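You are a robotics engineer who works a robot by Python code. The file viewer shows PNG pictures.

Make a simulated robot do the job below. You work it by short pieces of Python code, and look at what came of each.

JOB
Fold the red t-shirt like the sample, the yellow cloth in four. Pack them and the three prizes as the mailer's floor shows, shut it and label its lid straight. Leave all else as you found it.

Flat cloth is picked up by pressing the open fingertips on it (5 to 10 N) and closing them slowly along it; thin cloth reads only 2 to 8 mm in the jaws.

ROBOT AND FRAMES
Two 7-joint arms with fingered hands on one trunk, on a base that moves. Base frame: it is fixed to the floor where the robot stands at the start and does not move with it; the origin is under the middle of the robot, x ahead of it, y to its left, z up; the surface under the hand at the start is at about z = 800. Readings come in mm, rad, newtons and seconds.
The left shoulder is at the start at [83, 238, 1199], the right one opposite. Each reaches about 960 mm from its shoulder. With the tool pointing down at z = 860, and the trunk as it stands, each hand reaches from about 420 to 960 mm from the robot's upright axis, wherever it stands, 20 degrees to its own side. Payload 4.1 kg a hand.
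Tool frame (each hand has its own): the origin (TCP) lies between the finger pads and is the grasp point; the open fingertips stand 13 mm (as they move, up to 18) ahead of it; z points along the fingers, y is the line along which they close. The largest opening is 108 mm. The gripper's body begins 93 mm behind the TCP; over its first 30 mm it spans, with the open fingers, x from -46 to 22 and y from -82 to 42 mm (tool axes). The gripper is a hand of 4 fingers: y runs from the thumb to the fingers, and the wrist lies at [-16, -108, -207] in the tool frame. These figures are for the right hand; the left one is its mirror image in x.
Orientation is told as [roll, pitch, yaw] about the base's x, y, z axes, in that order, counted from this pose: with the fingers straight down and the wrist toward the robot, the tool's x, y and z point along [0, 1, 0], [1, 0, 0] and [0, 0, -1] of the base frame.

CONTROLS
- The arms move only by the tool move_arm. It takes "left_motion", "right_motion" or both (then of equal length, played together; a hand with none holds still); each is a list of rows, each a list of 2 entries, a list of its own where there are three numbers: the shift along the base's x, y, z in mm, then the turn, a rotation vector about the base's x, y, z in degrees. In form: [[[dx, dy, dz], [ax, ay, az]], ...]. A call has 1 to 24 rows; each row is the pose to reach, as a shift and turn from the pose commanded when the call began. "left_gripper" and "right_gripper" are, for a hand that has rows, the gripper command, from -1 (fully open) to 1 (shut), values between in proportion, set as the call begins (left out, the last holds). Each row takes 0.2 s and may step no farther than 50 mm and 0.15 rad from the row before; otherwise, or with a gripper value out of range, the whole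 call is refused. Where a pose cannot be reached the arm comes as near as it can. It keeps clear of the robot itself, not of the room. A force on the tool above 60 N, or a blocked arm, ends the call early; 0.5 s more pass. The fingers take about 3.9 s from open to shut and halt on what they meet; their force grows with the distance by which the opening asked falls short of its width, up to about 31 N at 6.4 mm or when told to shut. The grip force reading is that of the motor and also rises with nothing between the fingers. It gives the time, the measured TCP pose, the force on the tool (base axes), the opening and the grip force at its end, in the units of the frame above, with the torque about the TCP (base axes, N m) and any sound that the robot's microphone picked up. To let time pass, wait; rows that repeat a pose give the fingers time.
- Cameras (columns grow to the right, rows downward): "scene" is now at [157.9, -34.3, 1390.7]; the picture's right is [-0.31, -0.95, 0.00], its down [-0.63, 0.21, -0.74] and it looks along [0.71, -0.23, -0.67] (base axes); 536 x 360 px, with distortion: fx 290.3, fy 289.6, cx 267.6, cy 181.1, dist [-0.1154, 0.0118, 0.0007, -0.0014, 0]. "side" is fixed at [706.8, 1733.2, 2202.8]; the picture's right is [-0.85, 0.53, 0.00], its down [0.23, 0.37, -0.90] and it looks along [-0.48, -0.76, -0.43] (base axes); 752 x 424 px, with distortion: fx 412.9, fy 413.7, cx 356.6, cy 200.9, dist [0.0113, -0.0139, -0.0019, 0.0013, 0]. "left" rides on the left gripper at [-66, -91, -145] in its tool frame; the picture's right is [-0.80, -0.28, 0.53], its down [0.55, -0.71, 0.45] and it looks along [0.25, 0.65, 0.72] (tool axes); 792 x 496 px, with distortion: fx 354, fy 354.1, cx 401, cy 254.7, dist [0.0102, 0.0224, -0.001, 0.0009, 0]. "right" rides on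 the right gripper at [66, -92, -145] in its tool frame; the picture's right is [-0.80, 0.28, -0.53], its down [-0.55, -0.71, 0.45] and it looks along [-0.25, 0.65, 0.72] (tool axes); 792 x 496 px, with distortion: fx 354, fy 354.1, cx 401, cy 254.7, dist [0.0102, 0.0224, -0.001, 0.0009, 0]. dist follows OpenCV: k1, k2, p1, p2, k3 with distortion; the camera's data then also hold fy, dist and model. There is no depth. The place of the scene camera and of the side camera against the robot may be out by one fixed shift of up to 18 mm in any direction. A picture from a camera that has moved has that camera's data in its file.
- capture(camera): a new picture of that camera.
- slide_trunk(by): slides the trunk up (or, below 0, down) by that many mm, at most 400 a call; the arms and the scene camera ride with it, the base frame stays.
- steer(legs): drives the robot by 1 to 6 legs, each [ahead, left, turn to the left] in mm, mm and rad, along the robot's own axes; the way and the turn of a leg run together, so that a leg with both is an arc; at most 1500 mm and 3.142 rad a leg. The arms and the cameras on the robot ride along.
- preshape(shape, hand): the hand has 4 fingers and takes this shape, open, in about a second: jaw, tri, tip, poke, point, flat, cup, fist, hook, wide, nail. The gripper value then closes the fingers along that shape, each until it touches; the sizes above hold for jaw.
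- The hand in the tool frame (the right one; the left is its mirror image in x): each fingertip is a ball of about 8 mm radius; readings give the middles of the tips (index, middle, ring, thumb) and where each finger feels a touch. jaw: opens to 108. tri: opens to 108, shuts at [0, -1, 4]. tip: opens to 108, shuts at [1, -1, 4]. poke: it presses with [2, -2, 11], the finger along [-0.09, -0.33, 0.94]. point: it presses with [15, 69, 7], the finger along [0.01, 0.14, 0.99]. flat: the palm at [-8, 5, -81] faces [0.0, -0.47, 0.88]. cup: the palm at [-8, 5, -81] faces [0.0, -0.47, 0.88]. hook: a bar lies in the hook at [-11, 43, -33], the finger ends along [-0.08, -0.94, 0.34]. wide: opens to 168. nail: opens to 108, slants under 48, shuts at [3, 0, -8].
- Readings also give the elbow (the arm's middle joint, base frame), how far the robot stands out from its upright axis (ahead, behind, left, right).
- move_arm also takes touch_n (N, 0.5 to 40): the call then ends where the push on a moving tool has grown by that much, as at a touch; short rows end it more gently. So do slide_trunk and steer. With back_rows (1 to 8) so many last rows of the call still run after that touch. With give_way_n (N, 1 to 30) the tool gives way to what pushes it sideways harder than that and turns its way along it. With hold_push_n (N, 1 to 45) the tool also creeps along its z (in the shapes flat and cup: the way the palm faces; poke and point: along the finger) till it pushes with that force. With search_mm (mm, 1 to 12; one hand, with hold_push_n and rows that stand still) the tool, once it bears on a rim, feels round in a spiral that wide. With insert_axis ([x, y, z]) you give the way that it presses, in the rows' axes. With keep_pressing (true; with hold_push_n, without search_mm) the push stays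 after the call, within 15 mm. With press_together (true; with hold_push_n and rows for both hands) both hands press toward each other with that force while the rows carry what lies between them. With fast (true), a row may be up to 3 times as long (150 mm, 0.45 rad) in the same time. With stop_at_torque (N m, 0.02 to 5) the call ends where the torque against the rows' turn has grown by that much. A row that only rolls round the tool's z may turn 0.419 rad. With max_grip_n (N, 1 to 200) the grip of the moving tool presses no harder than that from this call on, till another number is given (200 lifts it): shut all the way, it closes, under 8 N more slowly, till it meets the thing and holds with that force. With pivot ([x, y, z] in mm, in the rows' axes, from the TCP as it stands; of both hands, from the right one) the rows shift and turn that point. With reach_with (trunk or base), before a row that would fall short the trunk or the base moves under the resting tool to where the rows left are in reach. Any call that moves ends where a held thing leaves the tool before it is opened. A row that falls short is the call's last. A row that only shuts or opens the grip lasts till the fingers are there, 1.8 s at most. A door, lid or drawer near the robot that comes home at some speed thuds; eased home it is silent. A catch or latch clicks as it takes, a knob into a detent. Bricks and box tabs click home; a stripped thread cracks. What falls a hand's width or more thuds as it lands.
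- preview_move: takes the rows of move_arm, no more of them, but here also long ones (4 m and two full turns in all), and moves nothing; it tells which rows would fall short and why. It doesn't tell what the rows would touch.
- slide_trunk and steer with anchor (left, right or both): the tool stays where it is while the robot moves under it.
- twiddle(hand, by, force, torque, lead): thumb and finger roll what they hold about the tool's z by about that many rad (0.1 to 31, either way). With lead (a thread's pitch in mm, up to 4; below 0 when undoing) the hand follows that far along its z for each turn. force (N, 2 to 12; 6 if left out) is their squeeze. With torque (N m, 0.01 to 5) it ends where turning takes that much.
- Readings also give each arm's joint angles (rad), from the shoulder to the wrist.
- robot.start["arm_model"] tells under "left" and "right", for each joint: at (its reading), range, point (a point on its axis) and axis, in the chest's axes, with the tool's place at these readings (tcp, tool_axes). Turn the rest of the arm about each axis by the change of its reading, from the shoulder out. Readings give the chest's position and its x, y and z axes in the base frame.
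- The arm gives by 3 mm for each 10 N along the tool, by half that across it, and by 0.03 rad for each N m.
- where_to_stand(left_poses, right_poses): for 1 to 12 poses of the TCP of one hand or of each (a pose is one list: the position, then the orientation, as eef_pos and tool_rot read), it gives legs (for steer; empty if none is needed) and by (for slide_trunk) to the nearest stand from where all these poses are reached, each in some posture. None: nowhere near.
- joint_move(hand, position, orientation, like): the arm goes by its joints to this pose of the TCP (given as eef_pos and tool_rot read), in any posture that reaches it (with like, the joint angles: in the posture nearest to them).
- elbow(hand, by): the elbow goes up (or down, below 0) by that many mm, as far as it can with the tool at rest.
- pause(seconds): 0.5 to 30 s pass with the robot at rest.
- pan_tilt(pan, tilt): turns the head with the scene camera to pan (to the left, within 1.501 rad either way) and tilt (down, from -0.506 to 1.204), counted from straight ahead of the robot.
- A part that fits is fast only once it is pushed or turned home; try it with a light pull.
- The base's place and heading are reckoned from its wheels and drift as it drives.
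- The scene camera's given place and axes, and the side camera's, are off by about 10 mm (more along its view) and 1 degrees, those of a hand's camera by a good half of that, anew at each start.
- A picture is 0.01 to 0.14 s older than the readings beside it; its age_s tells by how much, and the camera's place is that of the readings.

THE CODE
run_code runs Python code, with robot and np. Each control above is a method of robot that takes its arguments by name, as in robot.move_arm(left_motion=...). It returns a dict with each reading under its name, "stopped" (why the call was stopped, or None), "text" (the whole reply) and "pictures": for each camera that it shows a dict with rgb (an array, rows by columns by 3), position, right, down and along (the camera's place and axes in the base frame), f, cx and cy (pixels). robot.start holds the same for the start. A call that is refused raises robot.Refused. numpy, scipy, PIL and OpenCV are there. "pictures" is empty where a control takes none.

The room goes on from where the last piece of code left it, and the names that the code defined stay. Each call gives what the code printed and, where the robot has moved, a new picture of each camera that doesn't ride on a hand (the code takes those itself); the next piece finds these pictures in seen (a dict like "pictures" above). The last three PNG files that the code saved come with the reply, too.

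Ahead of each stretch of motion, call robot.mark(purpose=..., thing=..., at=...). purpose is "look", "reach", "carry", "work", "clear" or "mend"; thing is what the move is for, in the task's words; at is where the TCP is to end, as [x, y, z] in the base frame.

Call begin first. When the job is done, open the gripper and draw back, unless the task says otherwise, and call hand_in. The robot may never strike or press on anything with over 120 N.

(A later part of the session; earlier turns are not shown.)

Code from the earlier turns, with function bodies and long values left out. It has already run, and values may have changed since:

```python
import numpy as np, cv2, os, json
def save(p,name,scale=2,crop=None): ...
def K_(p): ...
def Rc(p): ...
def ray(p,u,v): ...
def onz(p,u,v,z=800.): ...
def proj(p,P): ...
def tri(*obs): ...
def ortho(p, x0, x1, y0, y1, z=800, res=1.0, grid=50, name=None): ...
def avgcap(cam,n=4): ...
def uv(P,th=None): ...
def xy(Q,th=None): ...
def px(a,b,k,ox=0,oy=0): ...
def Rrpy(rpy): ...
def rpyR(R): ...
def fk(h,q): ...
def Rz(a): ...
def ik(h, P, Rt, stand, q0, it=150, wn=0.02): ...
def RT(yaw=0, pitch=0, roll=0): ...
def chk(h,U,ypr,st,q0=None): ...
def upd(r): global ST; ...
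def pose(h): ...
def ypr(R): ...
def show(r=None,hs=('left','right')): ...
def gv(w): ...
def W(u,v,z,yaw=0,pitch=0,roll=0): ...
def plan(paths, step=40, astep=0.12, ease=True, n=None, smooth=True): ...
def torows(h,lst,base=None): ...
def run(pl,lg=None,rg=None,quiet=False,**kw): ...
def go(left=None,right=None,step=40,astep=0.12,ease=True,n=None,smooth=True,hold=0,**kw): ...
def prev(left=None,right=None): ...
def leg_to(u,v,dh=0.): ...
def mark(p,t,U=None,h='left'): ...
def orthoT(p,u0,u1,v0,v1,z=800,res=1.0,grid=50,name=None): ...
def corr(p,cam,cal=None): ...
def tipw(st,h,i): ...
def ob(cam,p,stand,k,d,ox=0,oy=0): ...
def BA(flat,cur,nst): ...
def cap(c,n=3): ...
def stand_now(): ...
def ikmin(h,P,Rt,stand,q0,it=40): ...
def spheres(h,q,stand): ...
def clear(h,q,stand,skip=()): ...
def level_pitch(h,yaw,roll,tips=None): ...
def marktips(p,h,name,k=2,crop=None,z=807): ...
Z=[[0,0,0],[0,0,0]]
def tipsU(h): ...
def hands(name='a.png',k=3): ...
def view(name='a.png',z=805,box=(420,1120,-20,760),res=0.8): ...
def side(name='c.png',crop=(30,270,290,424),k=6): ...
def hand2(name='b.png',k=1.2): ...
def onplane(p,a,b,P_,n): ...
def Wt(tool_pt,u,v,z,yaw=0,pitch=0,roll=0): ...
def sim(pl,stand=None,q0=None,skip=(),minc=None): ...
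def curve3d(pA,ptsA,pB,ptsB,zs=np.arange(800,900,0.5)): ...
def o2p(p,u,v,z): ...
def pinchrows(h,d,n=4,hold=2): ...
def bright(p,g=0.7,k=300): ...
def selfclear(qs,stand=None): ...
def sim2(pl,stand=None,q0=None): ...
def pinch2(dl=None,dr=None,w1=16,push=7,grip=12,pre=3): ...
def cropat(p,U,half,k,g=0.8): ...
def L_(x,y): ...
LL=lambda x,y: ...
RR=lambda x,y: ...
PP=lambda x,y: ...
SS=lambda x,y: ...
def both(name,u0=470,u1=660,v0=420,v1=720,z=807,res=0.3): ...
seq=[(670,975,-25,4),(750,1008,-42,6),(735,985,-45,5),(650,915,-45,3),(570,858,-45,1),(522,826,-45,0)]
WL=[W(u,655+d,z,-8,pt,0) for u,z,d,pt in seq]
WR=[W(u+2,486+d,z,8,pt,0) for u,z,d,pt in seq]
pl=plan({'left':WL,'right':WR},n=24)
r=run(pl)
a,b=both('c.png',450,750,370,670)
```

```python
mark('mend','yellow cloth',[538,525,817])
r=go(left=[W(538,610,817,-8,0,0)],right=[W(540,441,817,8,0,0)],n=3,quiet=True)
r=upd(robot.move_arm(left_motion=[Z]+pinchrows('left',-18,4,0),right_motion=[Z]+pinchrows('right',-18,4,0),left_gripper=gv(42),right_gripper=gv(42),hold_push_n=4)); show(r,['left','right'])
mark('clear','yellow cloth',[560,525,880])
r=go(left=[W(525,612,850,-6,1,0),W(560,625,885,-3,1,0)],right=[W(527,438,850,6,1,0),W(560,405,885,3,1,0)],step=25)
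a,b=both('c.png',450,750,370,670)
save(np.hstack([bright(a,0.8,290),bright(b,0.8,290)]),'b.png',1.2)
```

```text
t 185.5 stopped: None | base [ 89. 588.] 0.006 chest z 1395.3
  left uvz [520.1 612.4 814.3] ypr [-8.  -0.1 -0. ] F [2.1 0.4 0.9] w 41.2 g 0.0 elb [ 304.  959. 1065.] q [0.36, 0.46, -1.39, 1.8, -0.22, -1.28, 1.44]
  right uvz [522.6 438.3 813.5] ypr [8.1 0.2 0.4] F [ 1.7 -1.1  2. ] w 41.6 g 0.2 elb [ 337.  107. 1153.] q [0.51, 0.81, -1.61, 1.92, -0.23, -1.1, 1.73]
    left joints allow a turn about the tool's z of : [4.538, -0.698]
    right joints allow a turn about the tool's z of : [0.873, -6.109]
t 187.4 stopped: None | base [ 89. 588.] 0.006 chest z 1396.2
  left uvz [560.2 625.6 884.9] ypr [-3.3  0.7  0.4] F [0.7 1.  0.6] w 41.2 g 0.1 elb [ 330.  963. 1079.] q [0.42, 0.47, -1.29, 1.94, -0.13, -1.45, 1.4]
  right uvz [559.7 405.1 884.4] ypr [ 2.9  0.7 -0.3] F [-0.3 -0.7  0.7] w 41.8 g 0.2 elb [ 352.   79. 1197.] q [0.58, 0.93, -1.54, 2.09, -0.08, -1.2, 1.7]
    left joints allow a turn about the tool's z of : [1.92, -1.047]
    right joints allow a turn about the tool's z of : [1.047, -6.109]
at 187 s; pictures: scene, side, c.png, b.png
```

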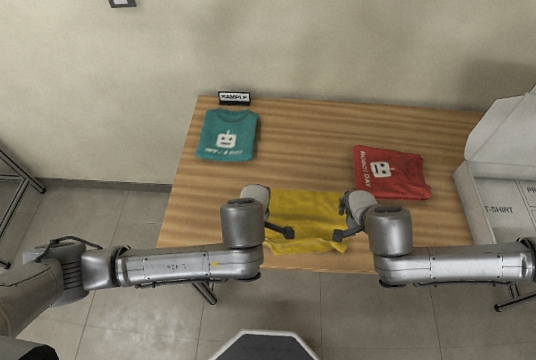

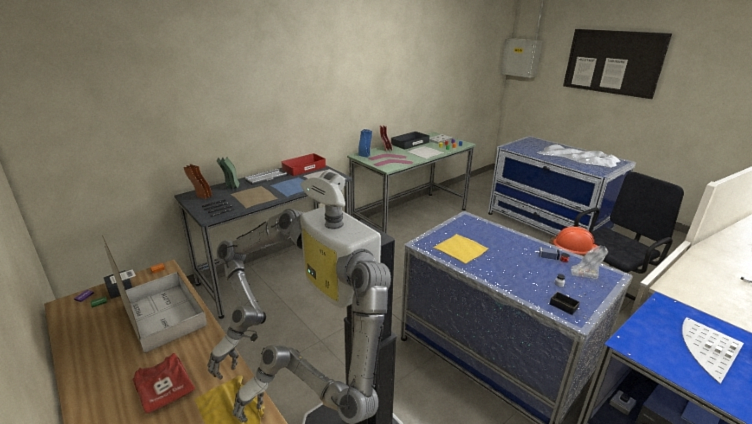

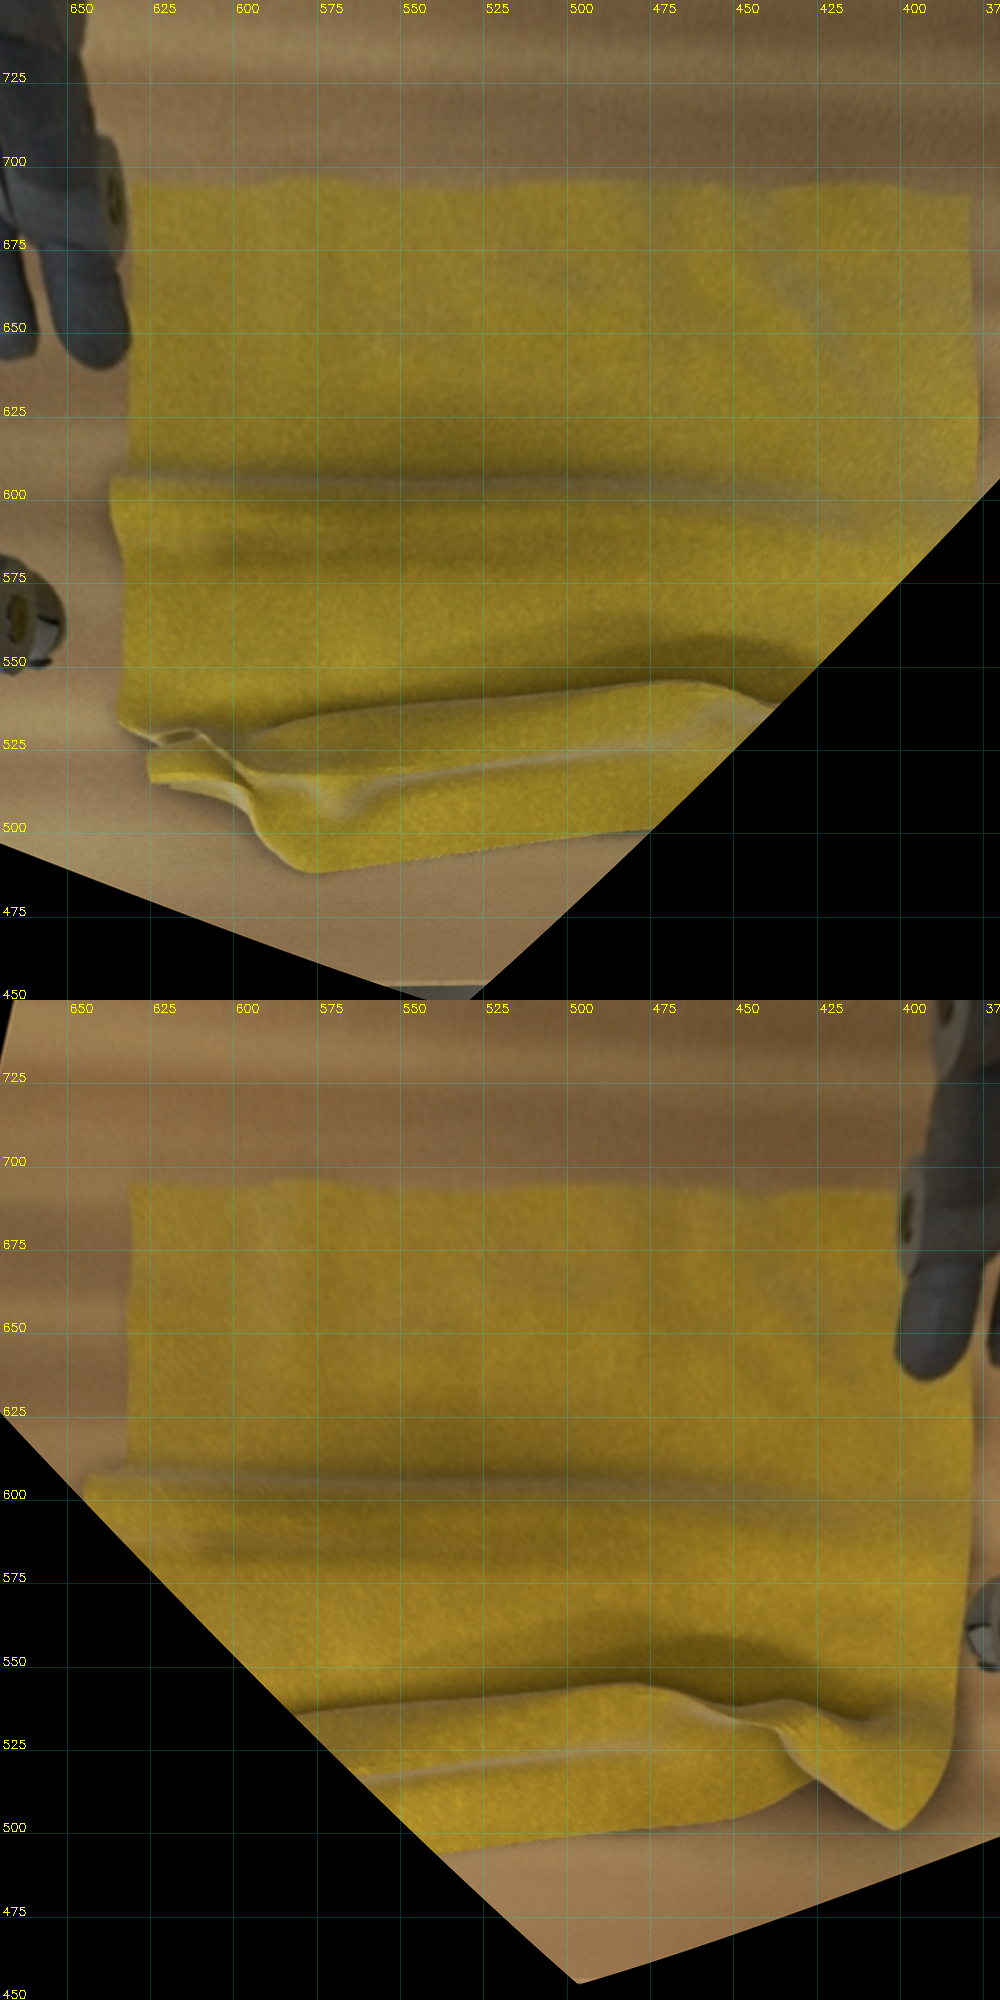

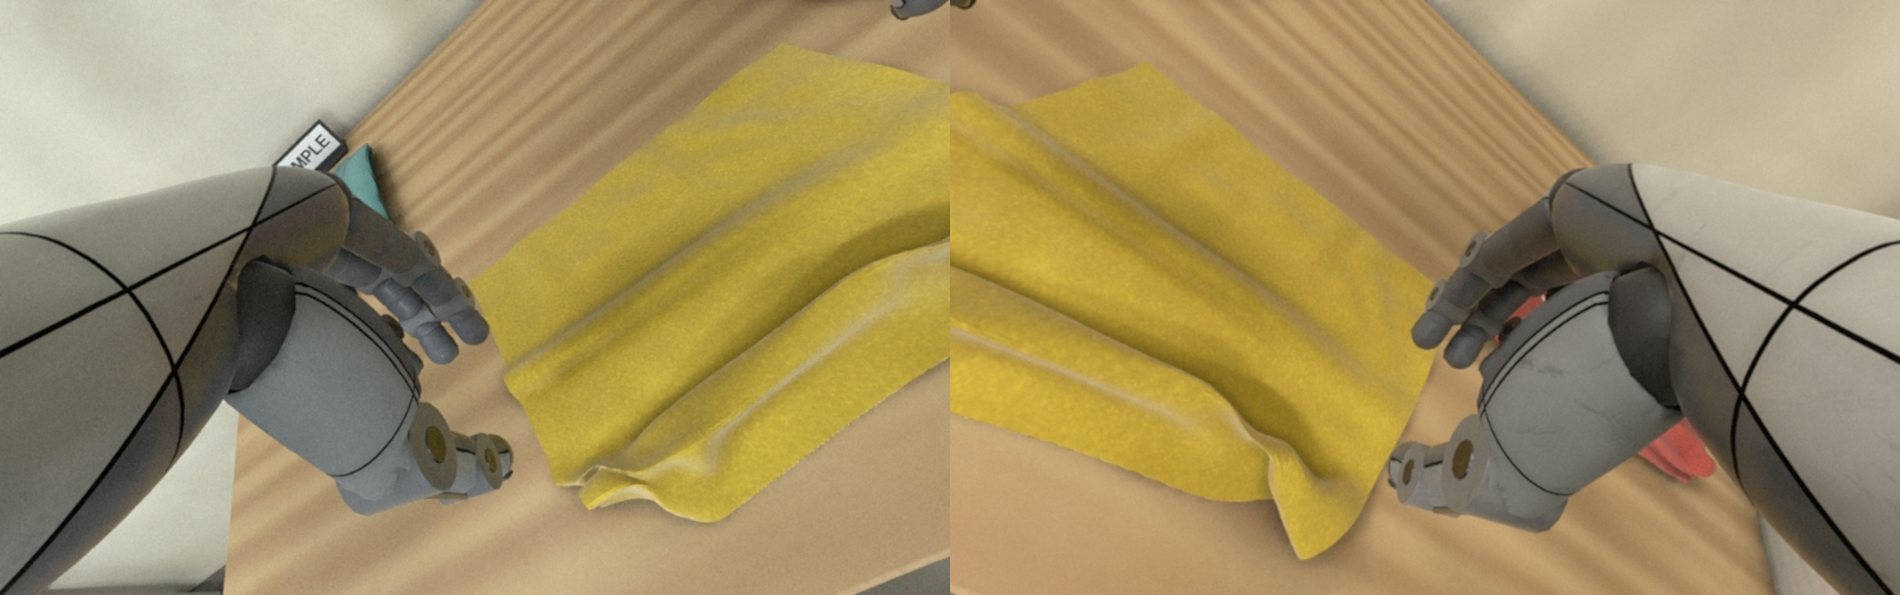

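```python
a=cap('left',4); b=cap('right',4); p=cap('scene',3)
save(bright(a,0.7,290),'a.png',8,(440,330,620,450))
save(bright(b,0.7,290),'b.png',7,(170,310,370,480))
ps=cap('side',3); save(bright(ps,0.8,290),'c.png',12,(190,360,290,424))
```

```text
at 187 s; pictures: a.png, b.png, c.png
```

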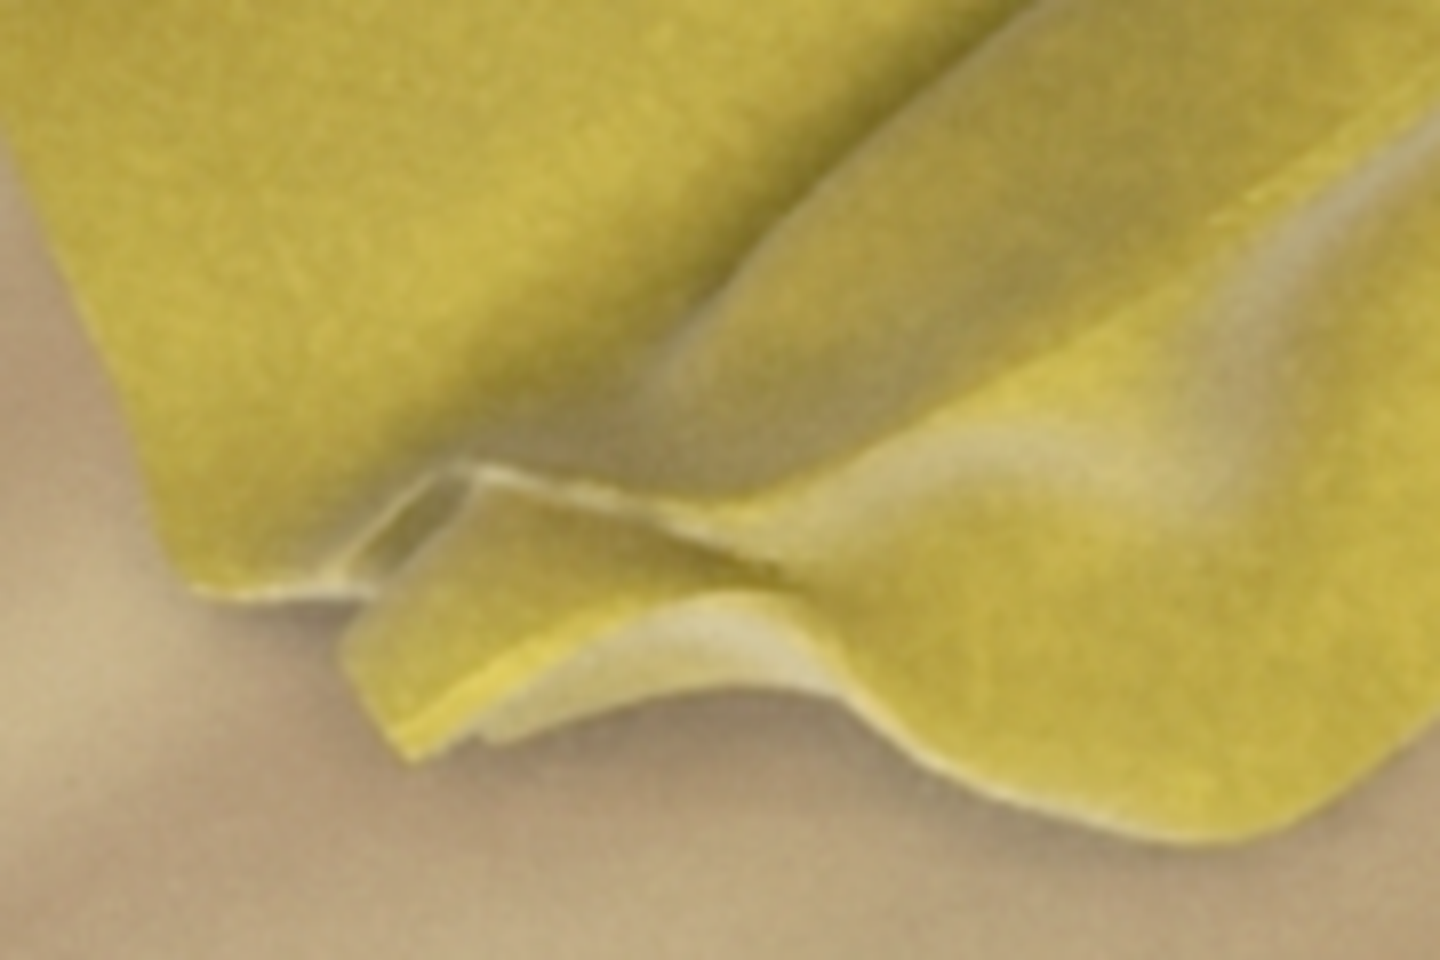

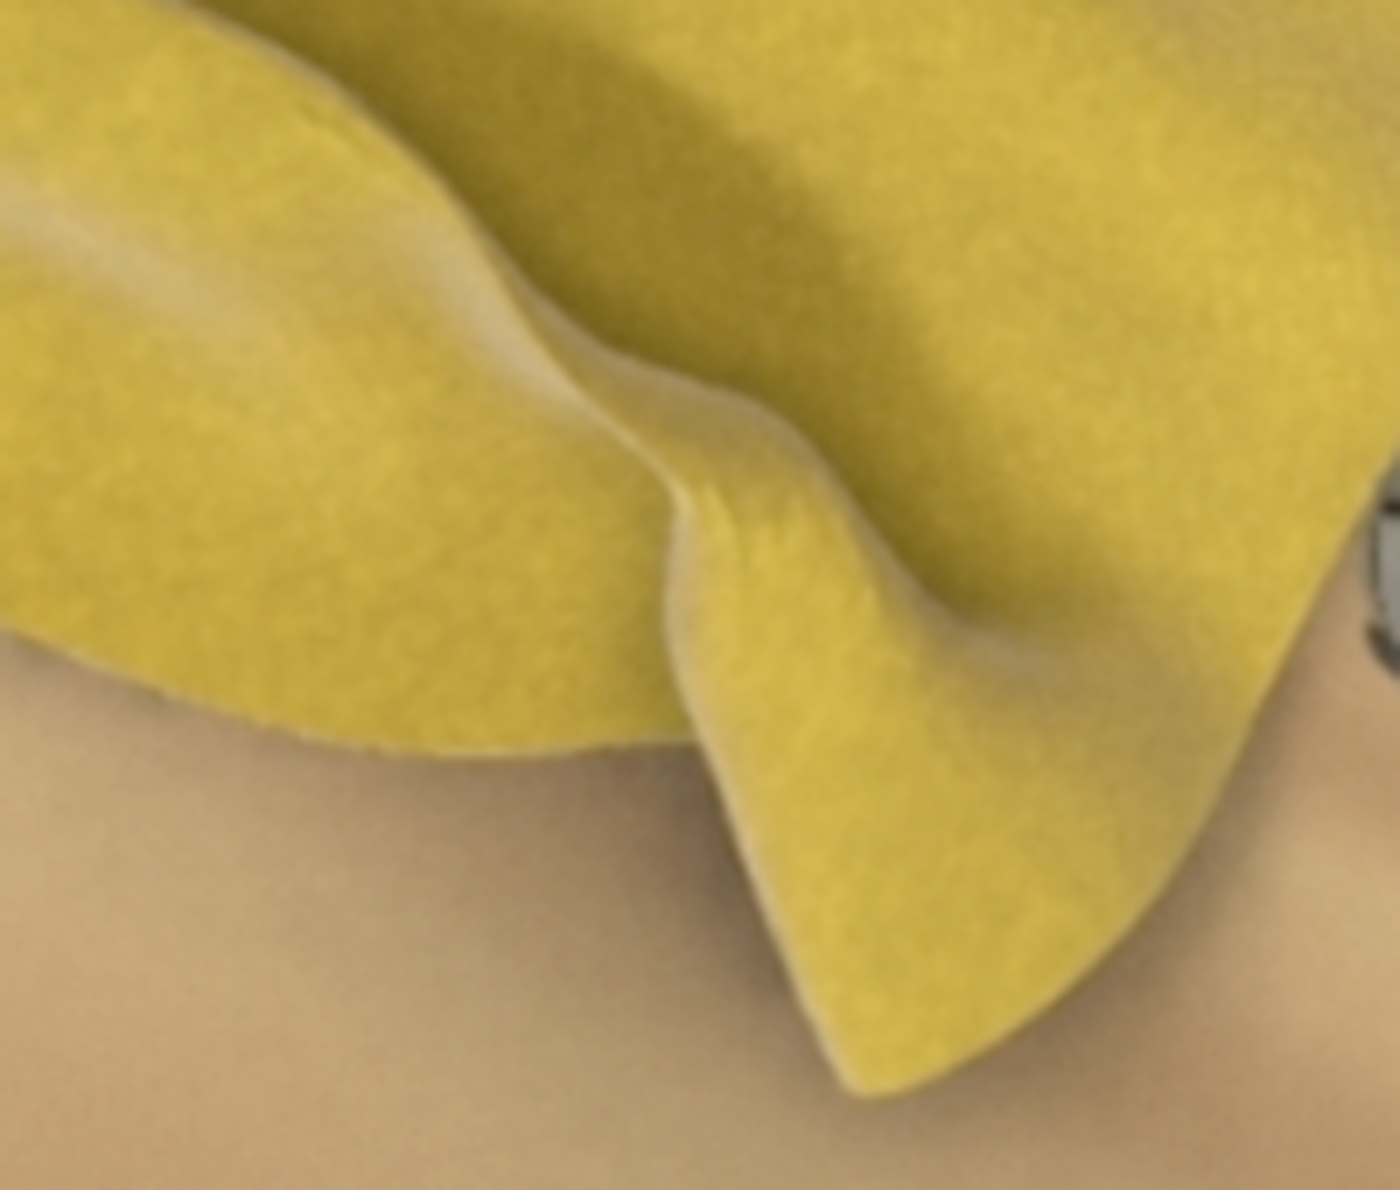

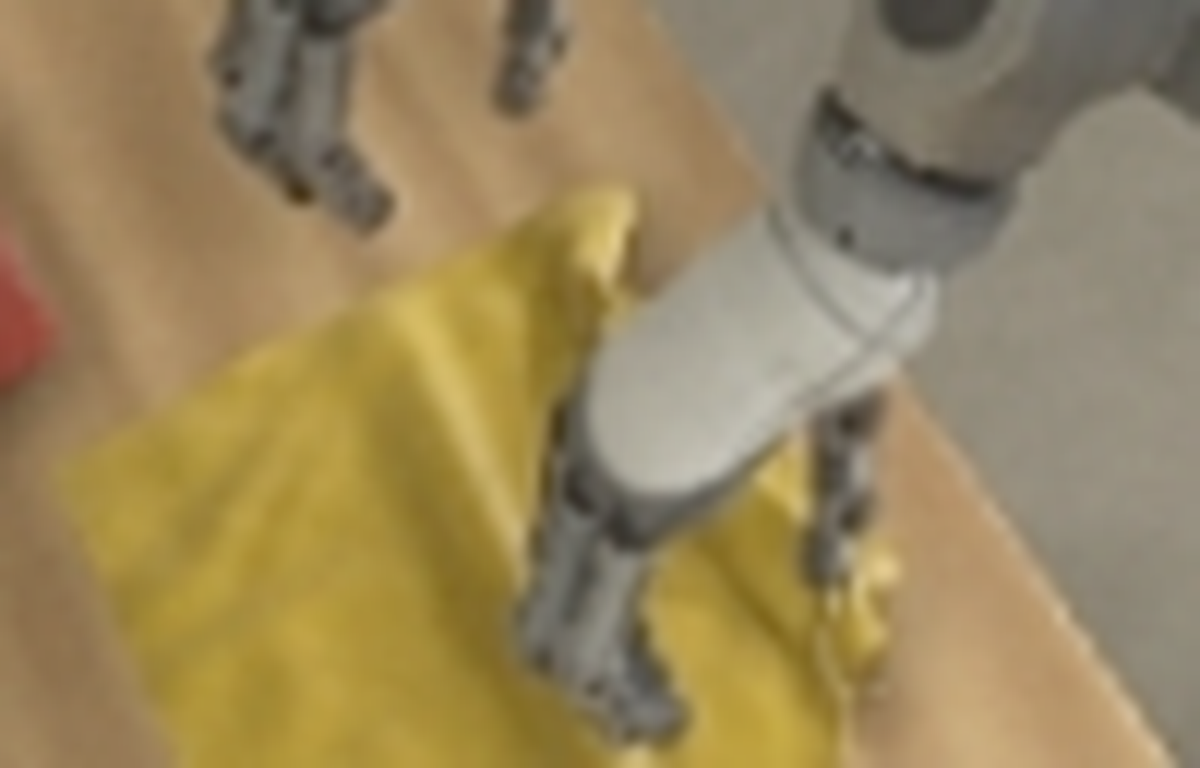

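```python
yl,yr=-18,18
WLp=Wt([2,-34,3],500,570,815,yl,1.5,0); WRp=Wt([-2,-34,3],511,446,815,yr,1.5,0)
print(uv(WLp[0]),uv(WRp[0]))
up=np.array([0,0,28.])
pl=plan({'left':[(WLp[0]+up,WLp[1]),WLp],'right':[(WRp[0]+up,WRp[1]),WRp]},step=22)
sim(pl); m=sim2(pl)
```

```text
[531.6 557.6 818.9] [542.6 458.4 818.9]
left rows 6 maxerr 0 q [0.43, 0.37, -1.43, 1.72, -0.19, -1.18, 1.35] elb [ 330.  927. 1066.] {}
right rows 6 maxerr 0 q [0.54, 0.8, -1.6, 1.88, -0.22, -0.96, 1.6] elb [ 352.  112. 1158.] {}
self (-18, 'cam', 'cam', 2)
at 187 s; pictures: none, as the robot has not moved
```

```python
yl,yr=-17,17
WLp=Wt([2,-34,3],500,572,814.5,yl,2.5,-8); WRp=Wt([-2,-34,3],511,445,814.5,yr,2.5,8)
print(uv(WLp[0]),uv(WRp[0]))
pl=plan({'left':[(WLp[0]+up+xy([0,8,0]),WLp[1]),WLp],'right':[(WRp[0]+up+xy([0,-8,0]),WRp[1]),WRp]},step=22)
sim(pl); m=sim2(pl); assert m>12
mark('mend','yellow cloth',[537,508,817])
r=run(pl,lg=gv(52),rg=gv(52))
print(tipsU('left'),tipsU('right'))
r=upd(robot.move_arm(left_motion=[Z]*3,right_motion=[Z]*3,hold_push_n=6)); show(r,['left','right'])
print(tipsU('left'),tipsU('right'))
r=upd(robot.move_arm(left_motion=pinchrows('left',-16,5,0),right_motion=pinchrows('right',-16,5,0),left_gripper=gv(86),right_gripper=gv(86),hold_push_n=6)); show(r,['left','right'])
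print(tipsU('left'),tipsU('right'))
a,b=both('c.png',440,720,370,670)
save(np.hstack([bright(a,0.8,290),bright(b,0.8,290)]),'b.png',1.2)
```

```text
[531.9 560.6 819.2] [542.9 456.4 819.2]
left rows 6 maxerr 0 q [0.38, 0.42, -1.38, 1.74, -0.2, -1.03, 1.39] elb [ 314.  949. 1065.] {}
right rows 6 maxerr 0 q [0.48, 0.85, -1.53, 1.85, -0.26, -0.78, 1.67] elb [ 333.   96. 1161.] {}
self (28, 'cam', 'cam', 5)
t 189.1 stopped: None | base [ 89. 588.] 0.006 chest z 1395.8
  left uvz [531.5 559.9 819.4] ypr [-17.    2.6  -8.3] F [2.8 1.2 3.1] w 50.7 g 0.1 elb [ 312.  951. 1065.] q [0.38, 0.43, -1.38, 1.75, -0.2, -1.03, 1.4]
  right uvz [543.2 456.5 819. ] ypr [17.   2.4  8.1] F [-0.9 -1.8  1. ] w 50.0 g 0.0 elb [ 334.   96. 1163.] q [0.5, 0.85, -1.55, 1.86, -0.26, -0.78, 1.69]
    left joints allow a turn about the tool's z of : [4.189, -0.873]
    right joints allow a turn about the tool's z of : [1.047, -5.76]
[[560.5, 541.5, 817.4], [566.5, 557.7, 815.7], [572.3, 576.0, 817.3], [499.3, 572.4, 814.1]] [[571.6, 474.5, 817.1], [578.9, 456.9, 814.9], [584.4, 440.5, 816.3], [511.6, 444.4, 814.6]]
t 190.0 stopped: None | base [ 89. 588.] 0.006 chest z 1395.8
  left uvz [532.  560.2 817.6] ypr [-17.    2.6  -8.3] F [0.4 1.4 1.2] w 50.7 g 0.0 elb [ 311.  951. 1065.] q [0.38, 0.43, -1.38, 1.74, -0.21, -1.02, 1.4]
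  right uvz [542.5 457.5 816.1] ypr [17.   2.5  8.2] F [-0.1 -0.2  0.4] w 50.0 g 0.1 elb [ 333.   97. 1160.] q [0.5, 0.84, -1.55, 1.85, -0.26, -0.78, 1.69]
    left_mean force : [1.8, 1.27, 2.14]
    right_mean force : [-0.07, -0.78, 0.77]
    left joints allow a turn about the tool's z of : [4.189, -0.873]
    right joints allow a turn about the tool's z of : [1.047, -5.76]
[[561.0, 541.8, 815.6], [567.1, 558.0, 813.9], [572.8, 576.2, 815.5], [499.8, 572.6, 812.3]] [[570.9, 475.5, 814.3], [578.2, 458.0, 812.0], [583.7, 441.6, 813.4], [510.9, 445.5, 811.7]]
t 191.5 stopped: None | base [ 89. 588.] 0.006 chest z 1395.9
  left uvz [516.6 564.3 814.5] ypr [-17.    2.3  -8.3] F [3.8 1.4 5.8] w 85.3 g 0.1 elb [ 300.  955. 1062.] q [0.35, 0.44, -1.38, 1.77, -0.23, -1.03, 1.4]
  right uvz [528.6 453.5 813.8] ypr [17.1  2.2  8. ] F [ 2.4 -0.9  5.3] w 89.1 g 0.0 elb [ 323.   93. 1159.] q [0.47, 0.85, -1.55, 1.86, -0.29, -0.79, 1.69]
    right_touch : [None, None, None, [-12.4, -59.8, 9.5]]
    left joints allow a turn about the tool's z of : [4.189, -1.047]
    right joints allow a turn about the tool's z of : [1.047, -5.76]
[[561.2, 540.3, 812.6], [568.8, 557.1, 811.1], [573.7, 575.5, 812.7], [469.6, 584.4, 809.8]] [[574.1, 477.4, 812.2], [579.3, 459.7, 810.3], [585.5, 441.8, 811.5], [478.4, 432.1, 809.1]]
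at 192 s; pictures: scene, side, c.png, b.png
```

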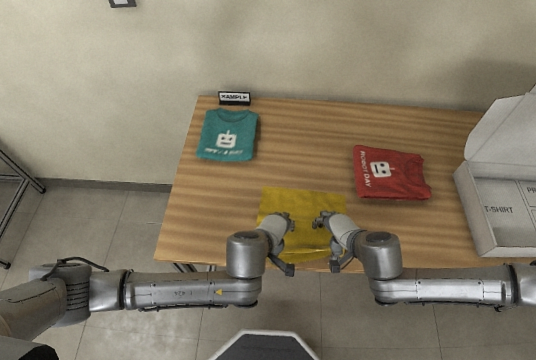

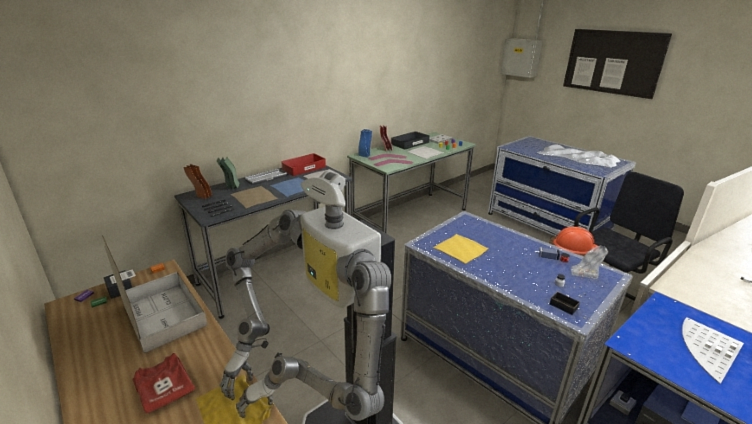

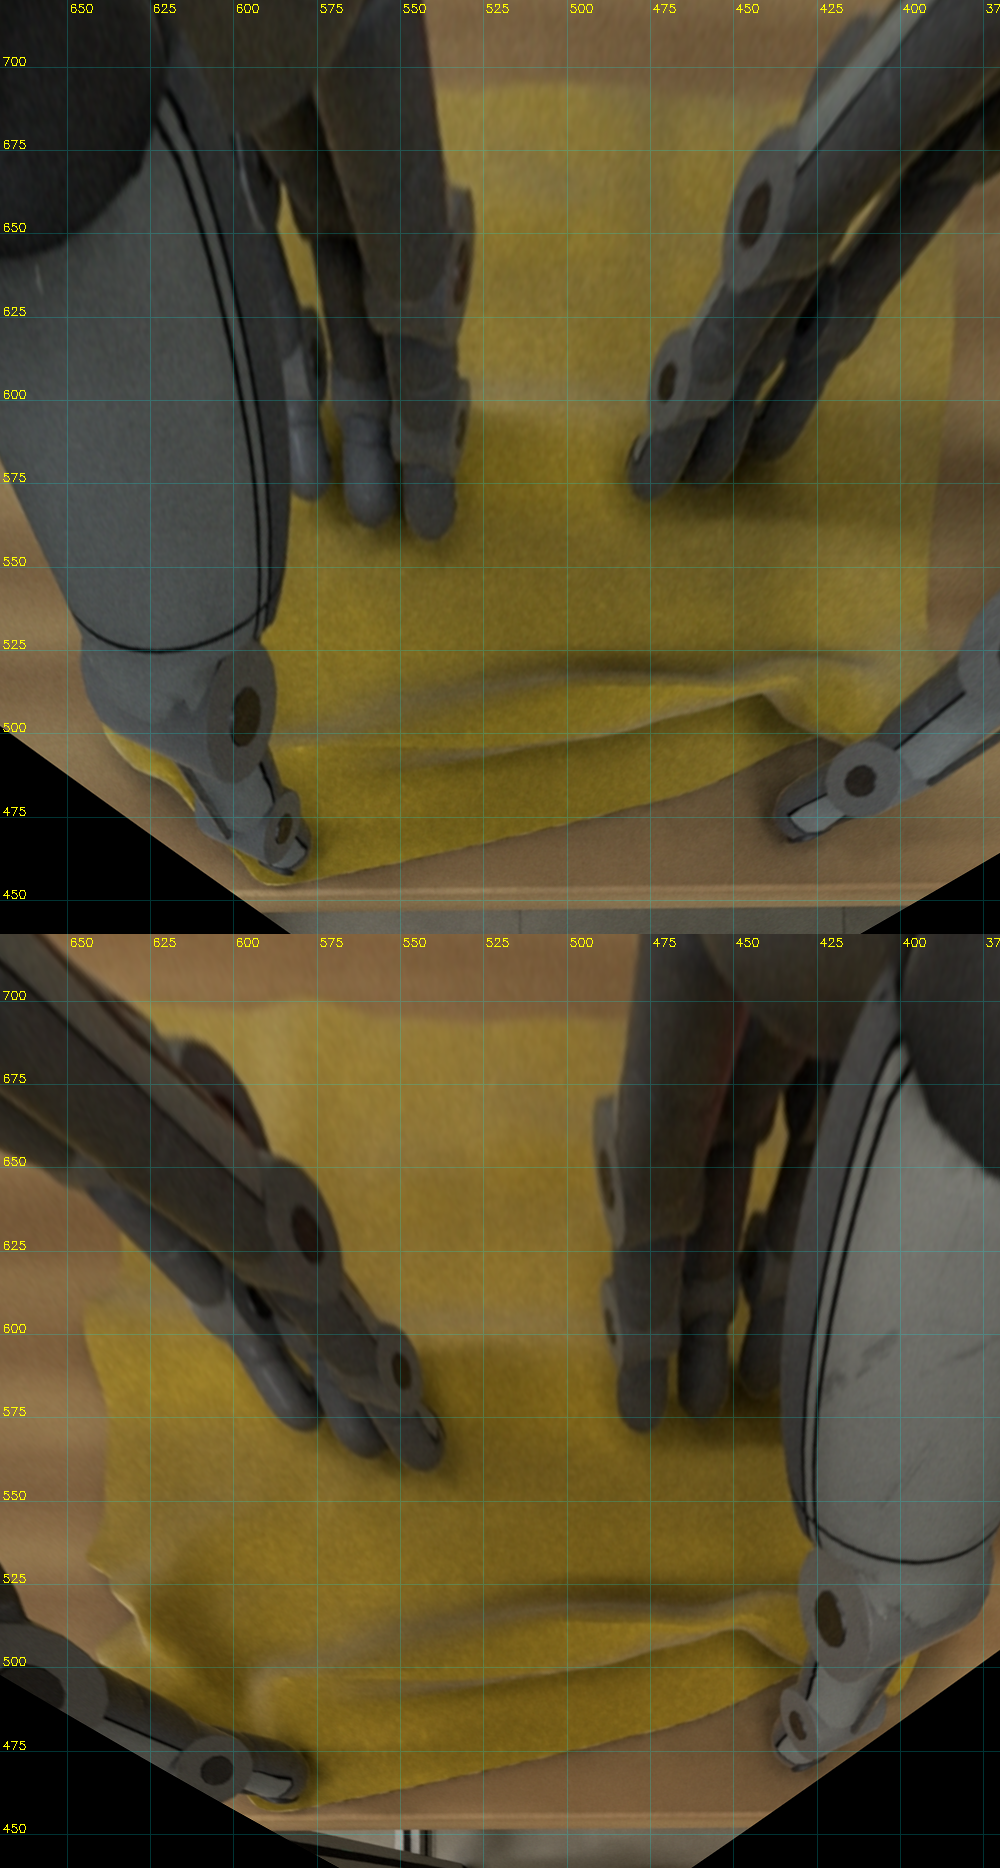

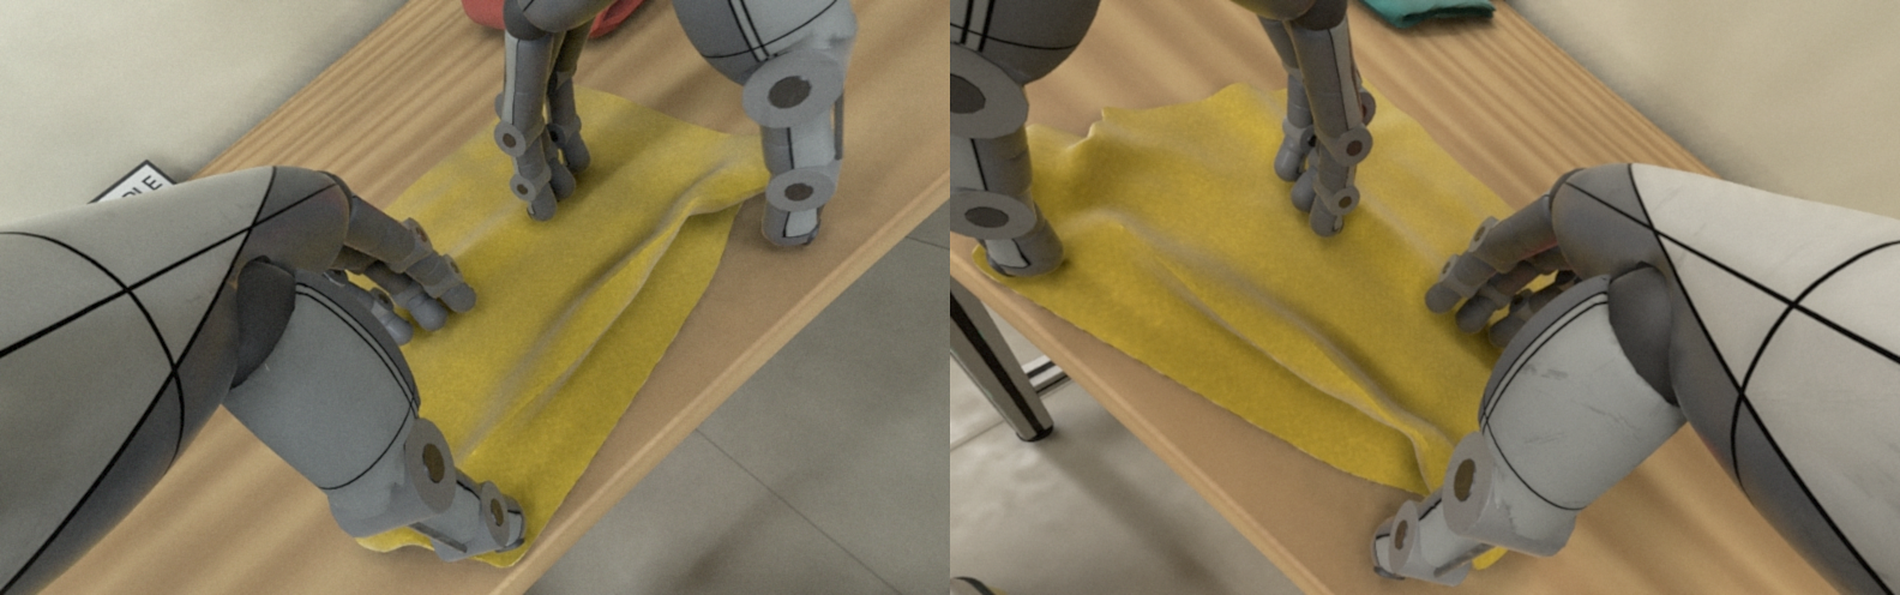

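```python
mark('mend','yellow cloth',[520,458,814])
WRp=Wt([-3,-39,3],499,454,810.5,15,2.2,8)
P0_,R0_=pose('right')
pl=plan({'right':[(P0_+xy([3,2,12]),R0_),(WRp[0]+[0,0,11],WRp[1]),WRp]},n=6,ease=False)
print(uv(WRp[0])); m=sim2({'right':pl['right'],'left':[pose('left')]*6}); assert m>8
r=run(pl,rg=gv(62))
r=upd(robot.move_arm(right_motion=[Z]*2,hold_push_n=7)); show(r,['right']); print(tipsU('right'))
r=upd(robot.move_arm(right_motion=pinchrows('right',-19,6,0),right_gripper=gv(99),hold_push_n=7)); show(r,['left','right'])
print(tipsU('left'),tipsU('right'))
a,b=both('c.png',440,720,370,670)
save(np.hstack([bright(a,0.8,290),bright(b,0.8,290)]),'b.png',1.2)
```

```text
[535.9 466.5 815.4]
self (21, 'cam', 'cam', 4)
t 193.3 stopped: None | base [ 89. 588.] 0.006 chest z 1395.8
  right uvz [534.4 466.6 814.8] ypr [15.2  2.2  8.2] F [ 0.5 -1.3  3.7] w 62.1 g 0.1 elb [ 326.  104. 1149.] q [0.47, 0.82, -1.53, 1.86, -0.26, -0.83, 1.68]
    right joints allow a turn about the tool's z of : [0.873, -5.76]
t 194.1 stopped: None | base [ 89. 588.] 0.006 chest z 1395.8
  right uvz [534.3 466.7 814.6] ypr [15.2  2.   8.2] F [ 0.9 -2.5  6.4] w 61.9 g 0.1 elb [ 327.  104. 1150.] q [0.47, 0.82, -1.53, 1.86, -0.26, -0.83, 1.68]
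    left_mean force : [2.99, 0.13, 5.95]
    right_mean force : [0.96, -2.15, 5.82]
    right_touch : [None, None, None, [-11.0, -41.8, 11.8]]
    right joints allow a turn about the tool's z of : [0.873, -5.76]
[[568.2, 486.5, 811.6], [573.6, 468.1, 811.2], [580.0, 450.9, 811.8], [498.1, 453.0, 810.2]]
t 195.8 stopped: None | base [ 89. 588.] 0.006 chest z 1396.0
  left uvz [516.1 564.  814.9] ypr [-17.    2.3  -8.1] F [ 3.1 -1.5  6.3] w 86.8 g 0.2 elb [ 301.  954. 1062.] q [0.35, 0.44, -1.38, 1.76, -0.23, -1.04, 1.4]
  right uvz [515.3 462.  814.8] ypr [15.1  1.5  8.1] F [-3.4 -1.9 12.4] w 97.7 g 6.8 elb [ 315.   98. 1149.] q [0.44, 0.83, -1.53, 1.89, -0.28, -0.85, 1.68]
    right_touch : [None, None, None, [-6.7, -50.1, 11.8]]
    right joints allow a turn about the tool's z of : [0.873, -5.76]
[[560.7, 540.0, 812.9], [568.2, 556.8, 811.6], [573.1, 575.2, 813.2], [470.0, 583.9, 809.5]] [[558.6, 483.0, 809.9], [567.5, 466.5, 811.2], [573.2, 448.6, 811.0], [468.7, 443.9, 807.1]]
at 196 s; pictures: scene, side, c.png, b.png
```

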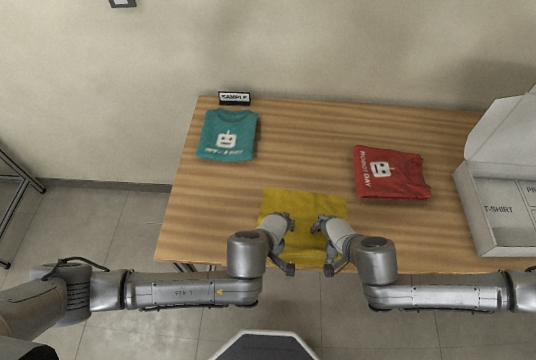

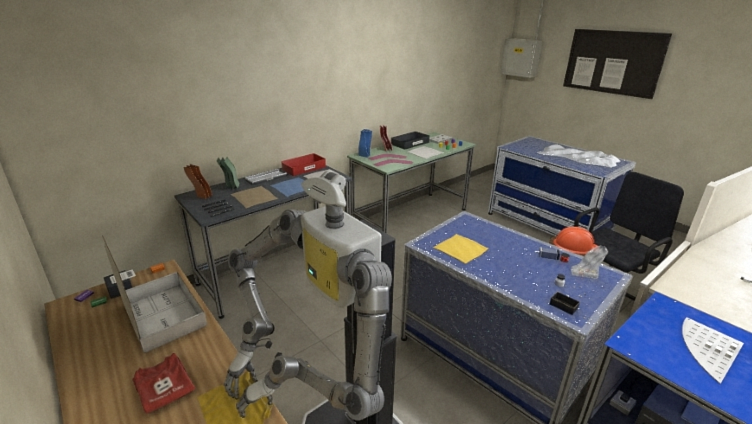

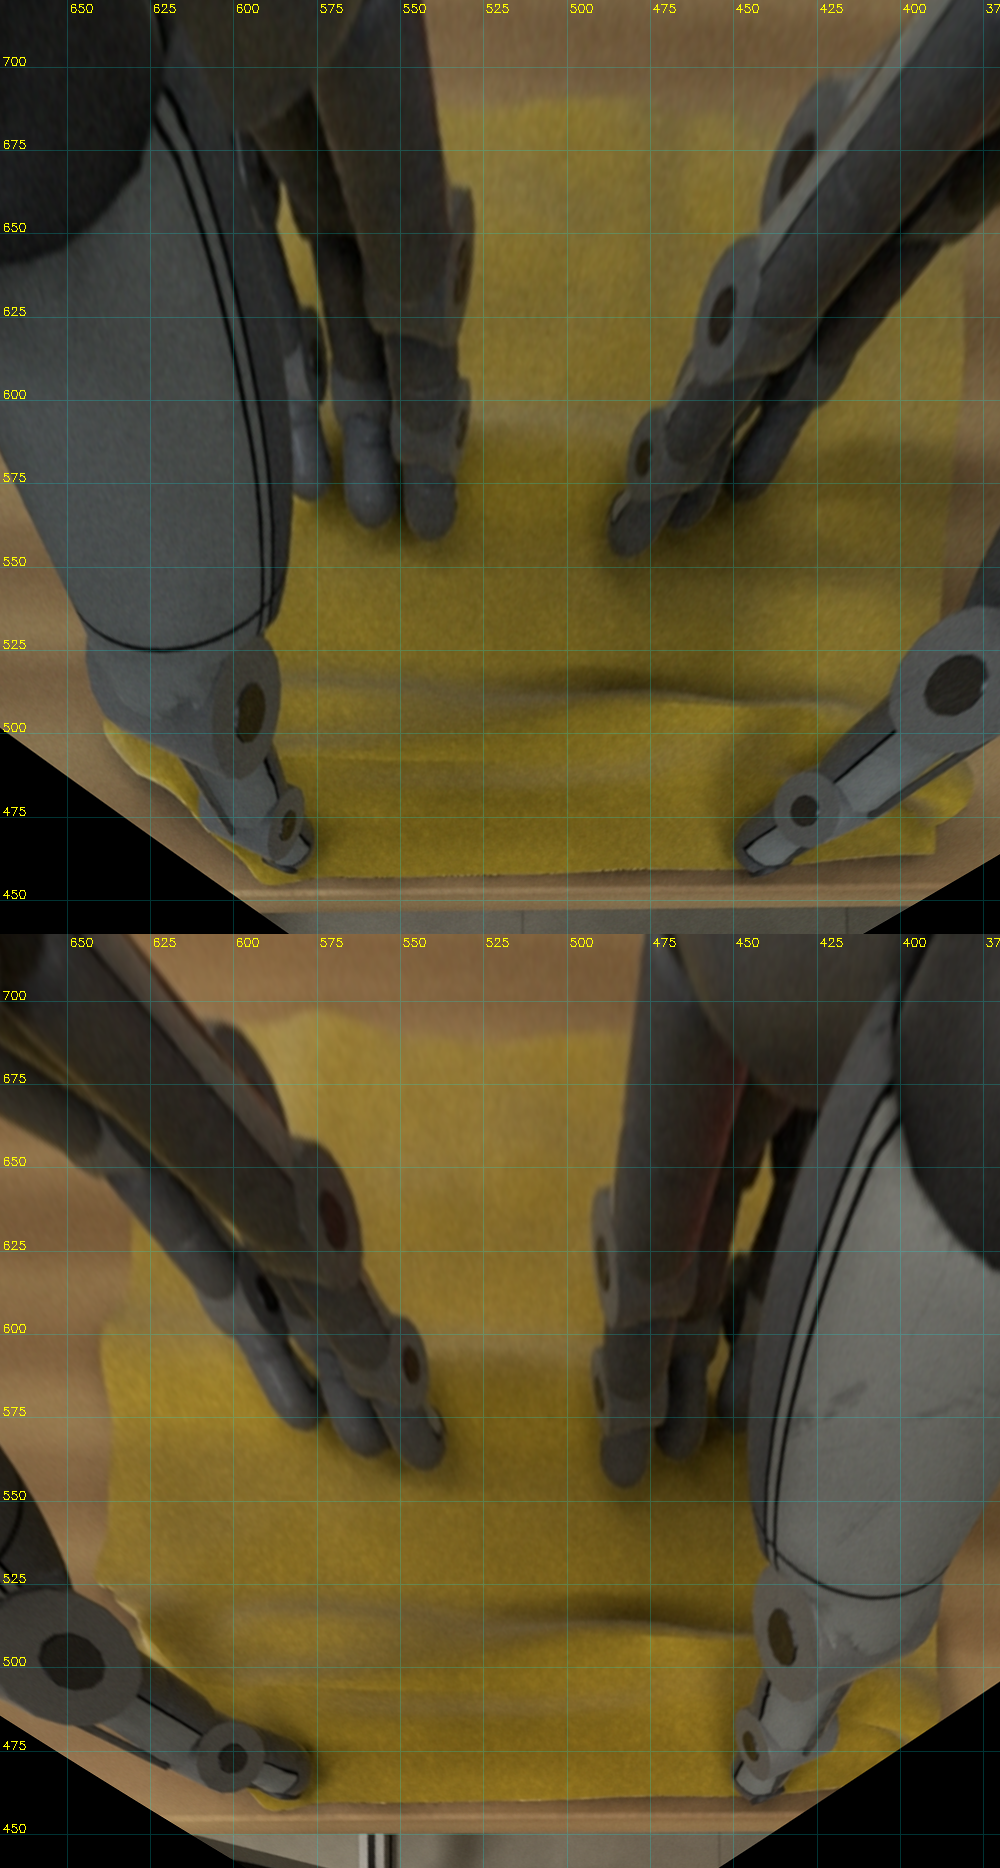

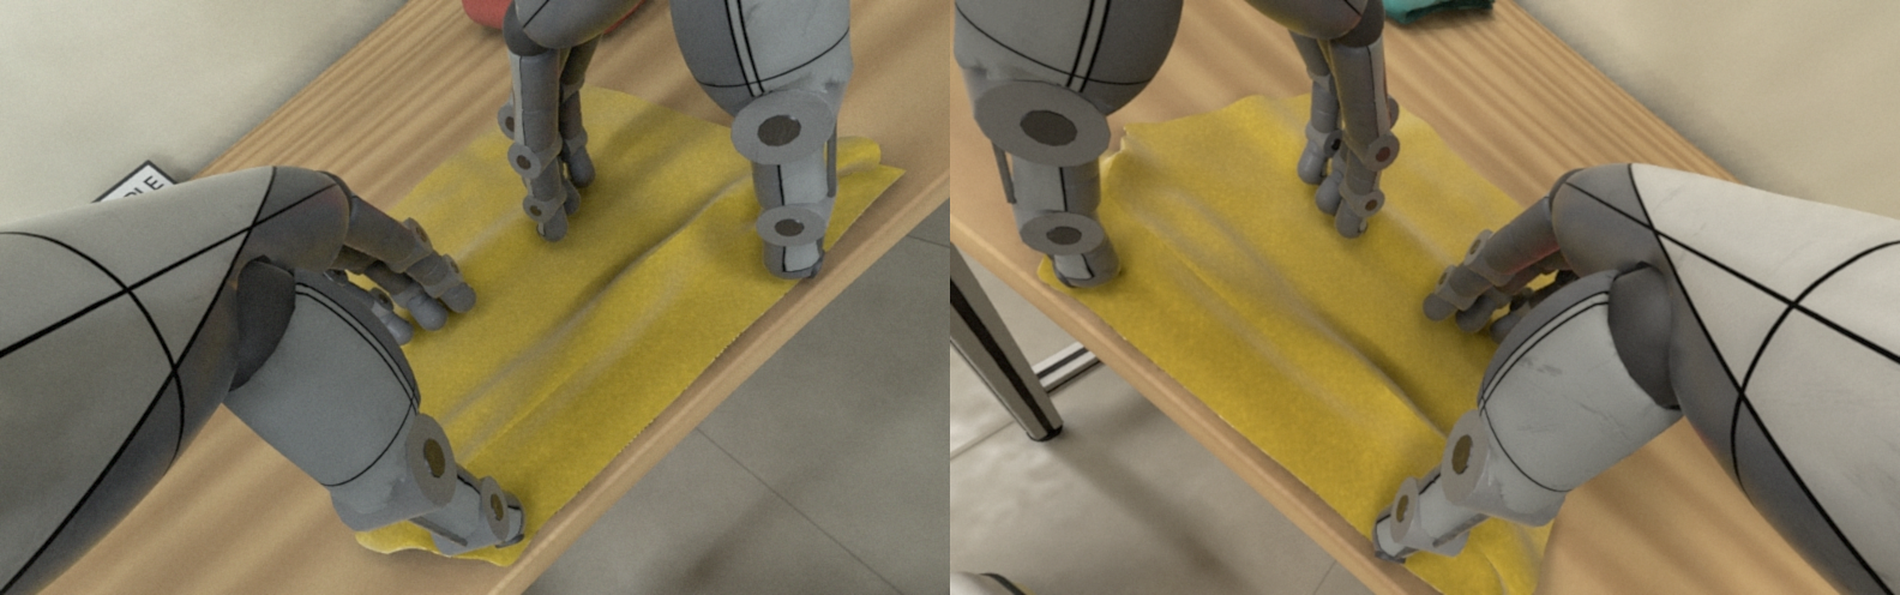

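```python
mark('reach','yellow cloth',[565,510,875])
PL,RL=pose('left'); PR,RR_=pose('right')
pl=plan({'left':[(PL+[0,0,22],RL),W(560,612,875,-2,1,0)],'right':[(PR+[0,0,22],RR_),W(560,410,875,2,1,0)]},step=25)
sim2(pl)
r=run(pl,lg=gv(44),rg=gv(44))
a,b=both('c.png',440,720,370,670,805)
save(np.hstack([bright(a,0.8,290),bright(b,0.8,290)]),'b.png',1.2)
p=cap('scene',3); orthoT(p,430,730,360,680,805,0.4,25,'a.png')
```

```text
self (2, 'cam', 'cam', 2)
t 196.9 stopped: stopped in row 3 (right hand): the held thing left the tool; the commanded pose is now the measured one | base [ 89. 588.] 0.006 chest z 1395.5
  left uvz [522.4 570.4 849.9] ypr [-12.4   1.9  -6. ] F [1.1 1.  1.8] w 47.3 g 5.1 elb [ 306.  951. 1063.] q [0.36, 0.43, -1.36, 1.87, -0.21, -1.22, 1.39]
  right uvz [522.1 455.7 847.6] ypr [11.3  2.3  5.7] F [ 0.4 -0.2  0.5] w 65.4 g 0.1 elb [ 318.   93. 1155.] q [0.45, 0.85, -1.51, 2.01, -0.25, -1.01, 1.66]
    left joints allow a turn about the tool's z of : [4.014, -0.698]
    right joints allow a turn about the tool's z of : [0.873, -5.934]
    stopped in row 3 (right hand) : the held thing left the tool; the commanded pose is now the measured one
at 197 s; pictures: scene, side, c.png, b.png, a.png
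```

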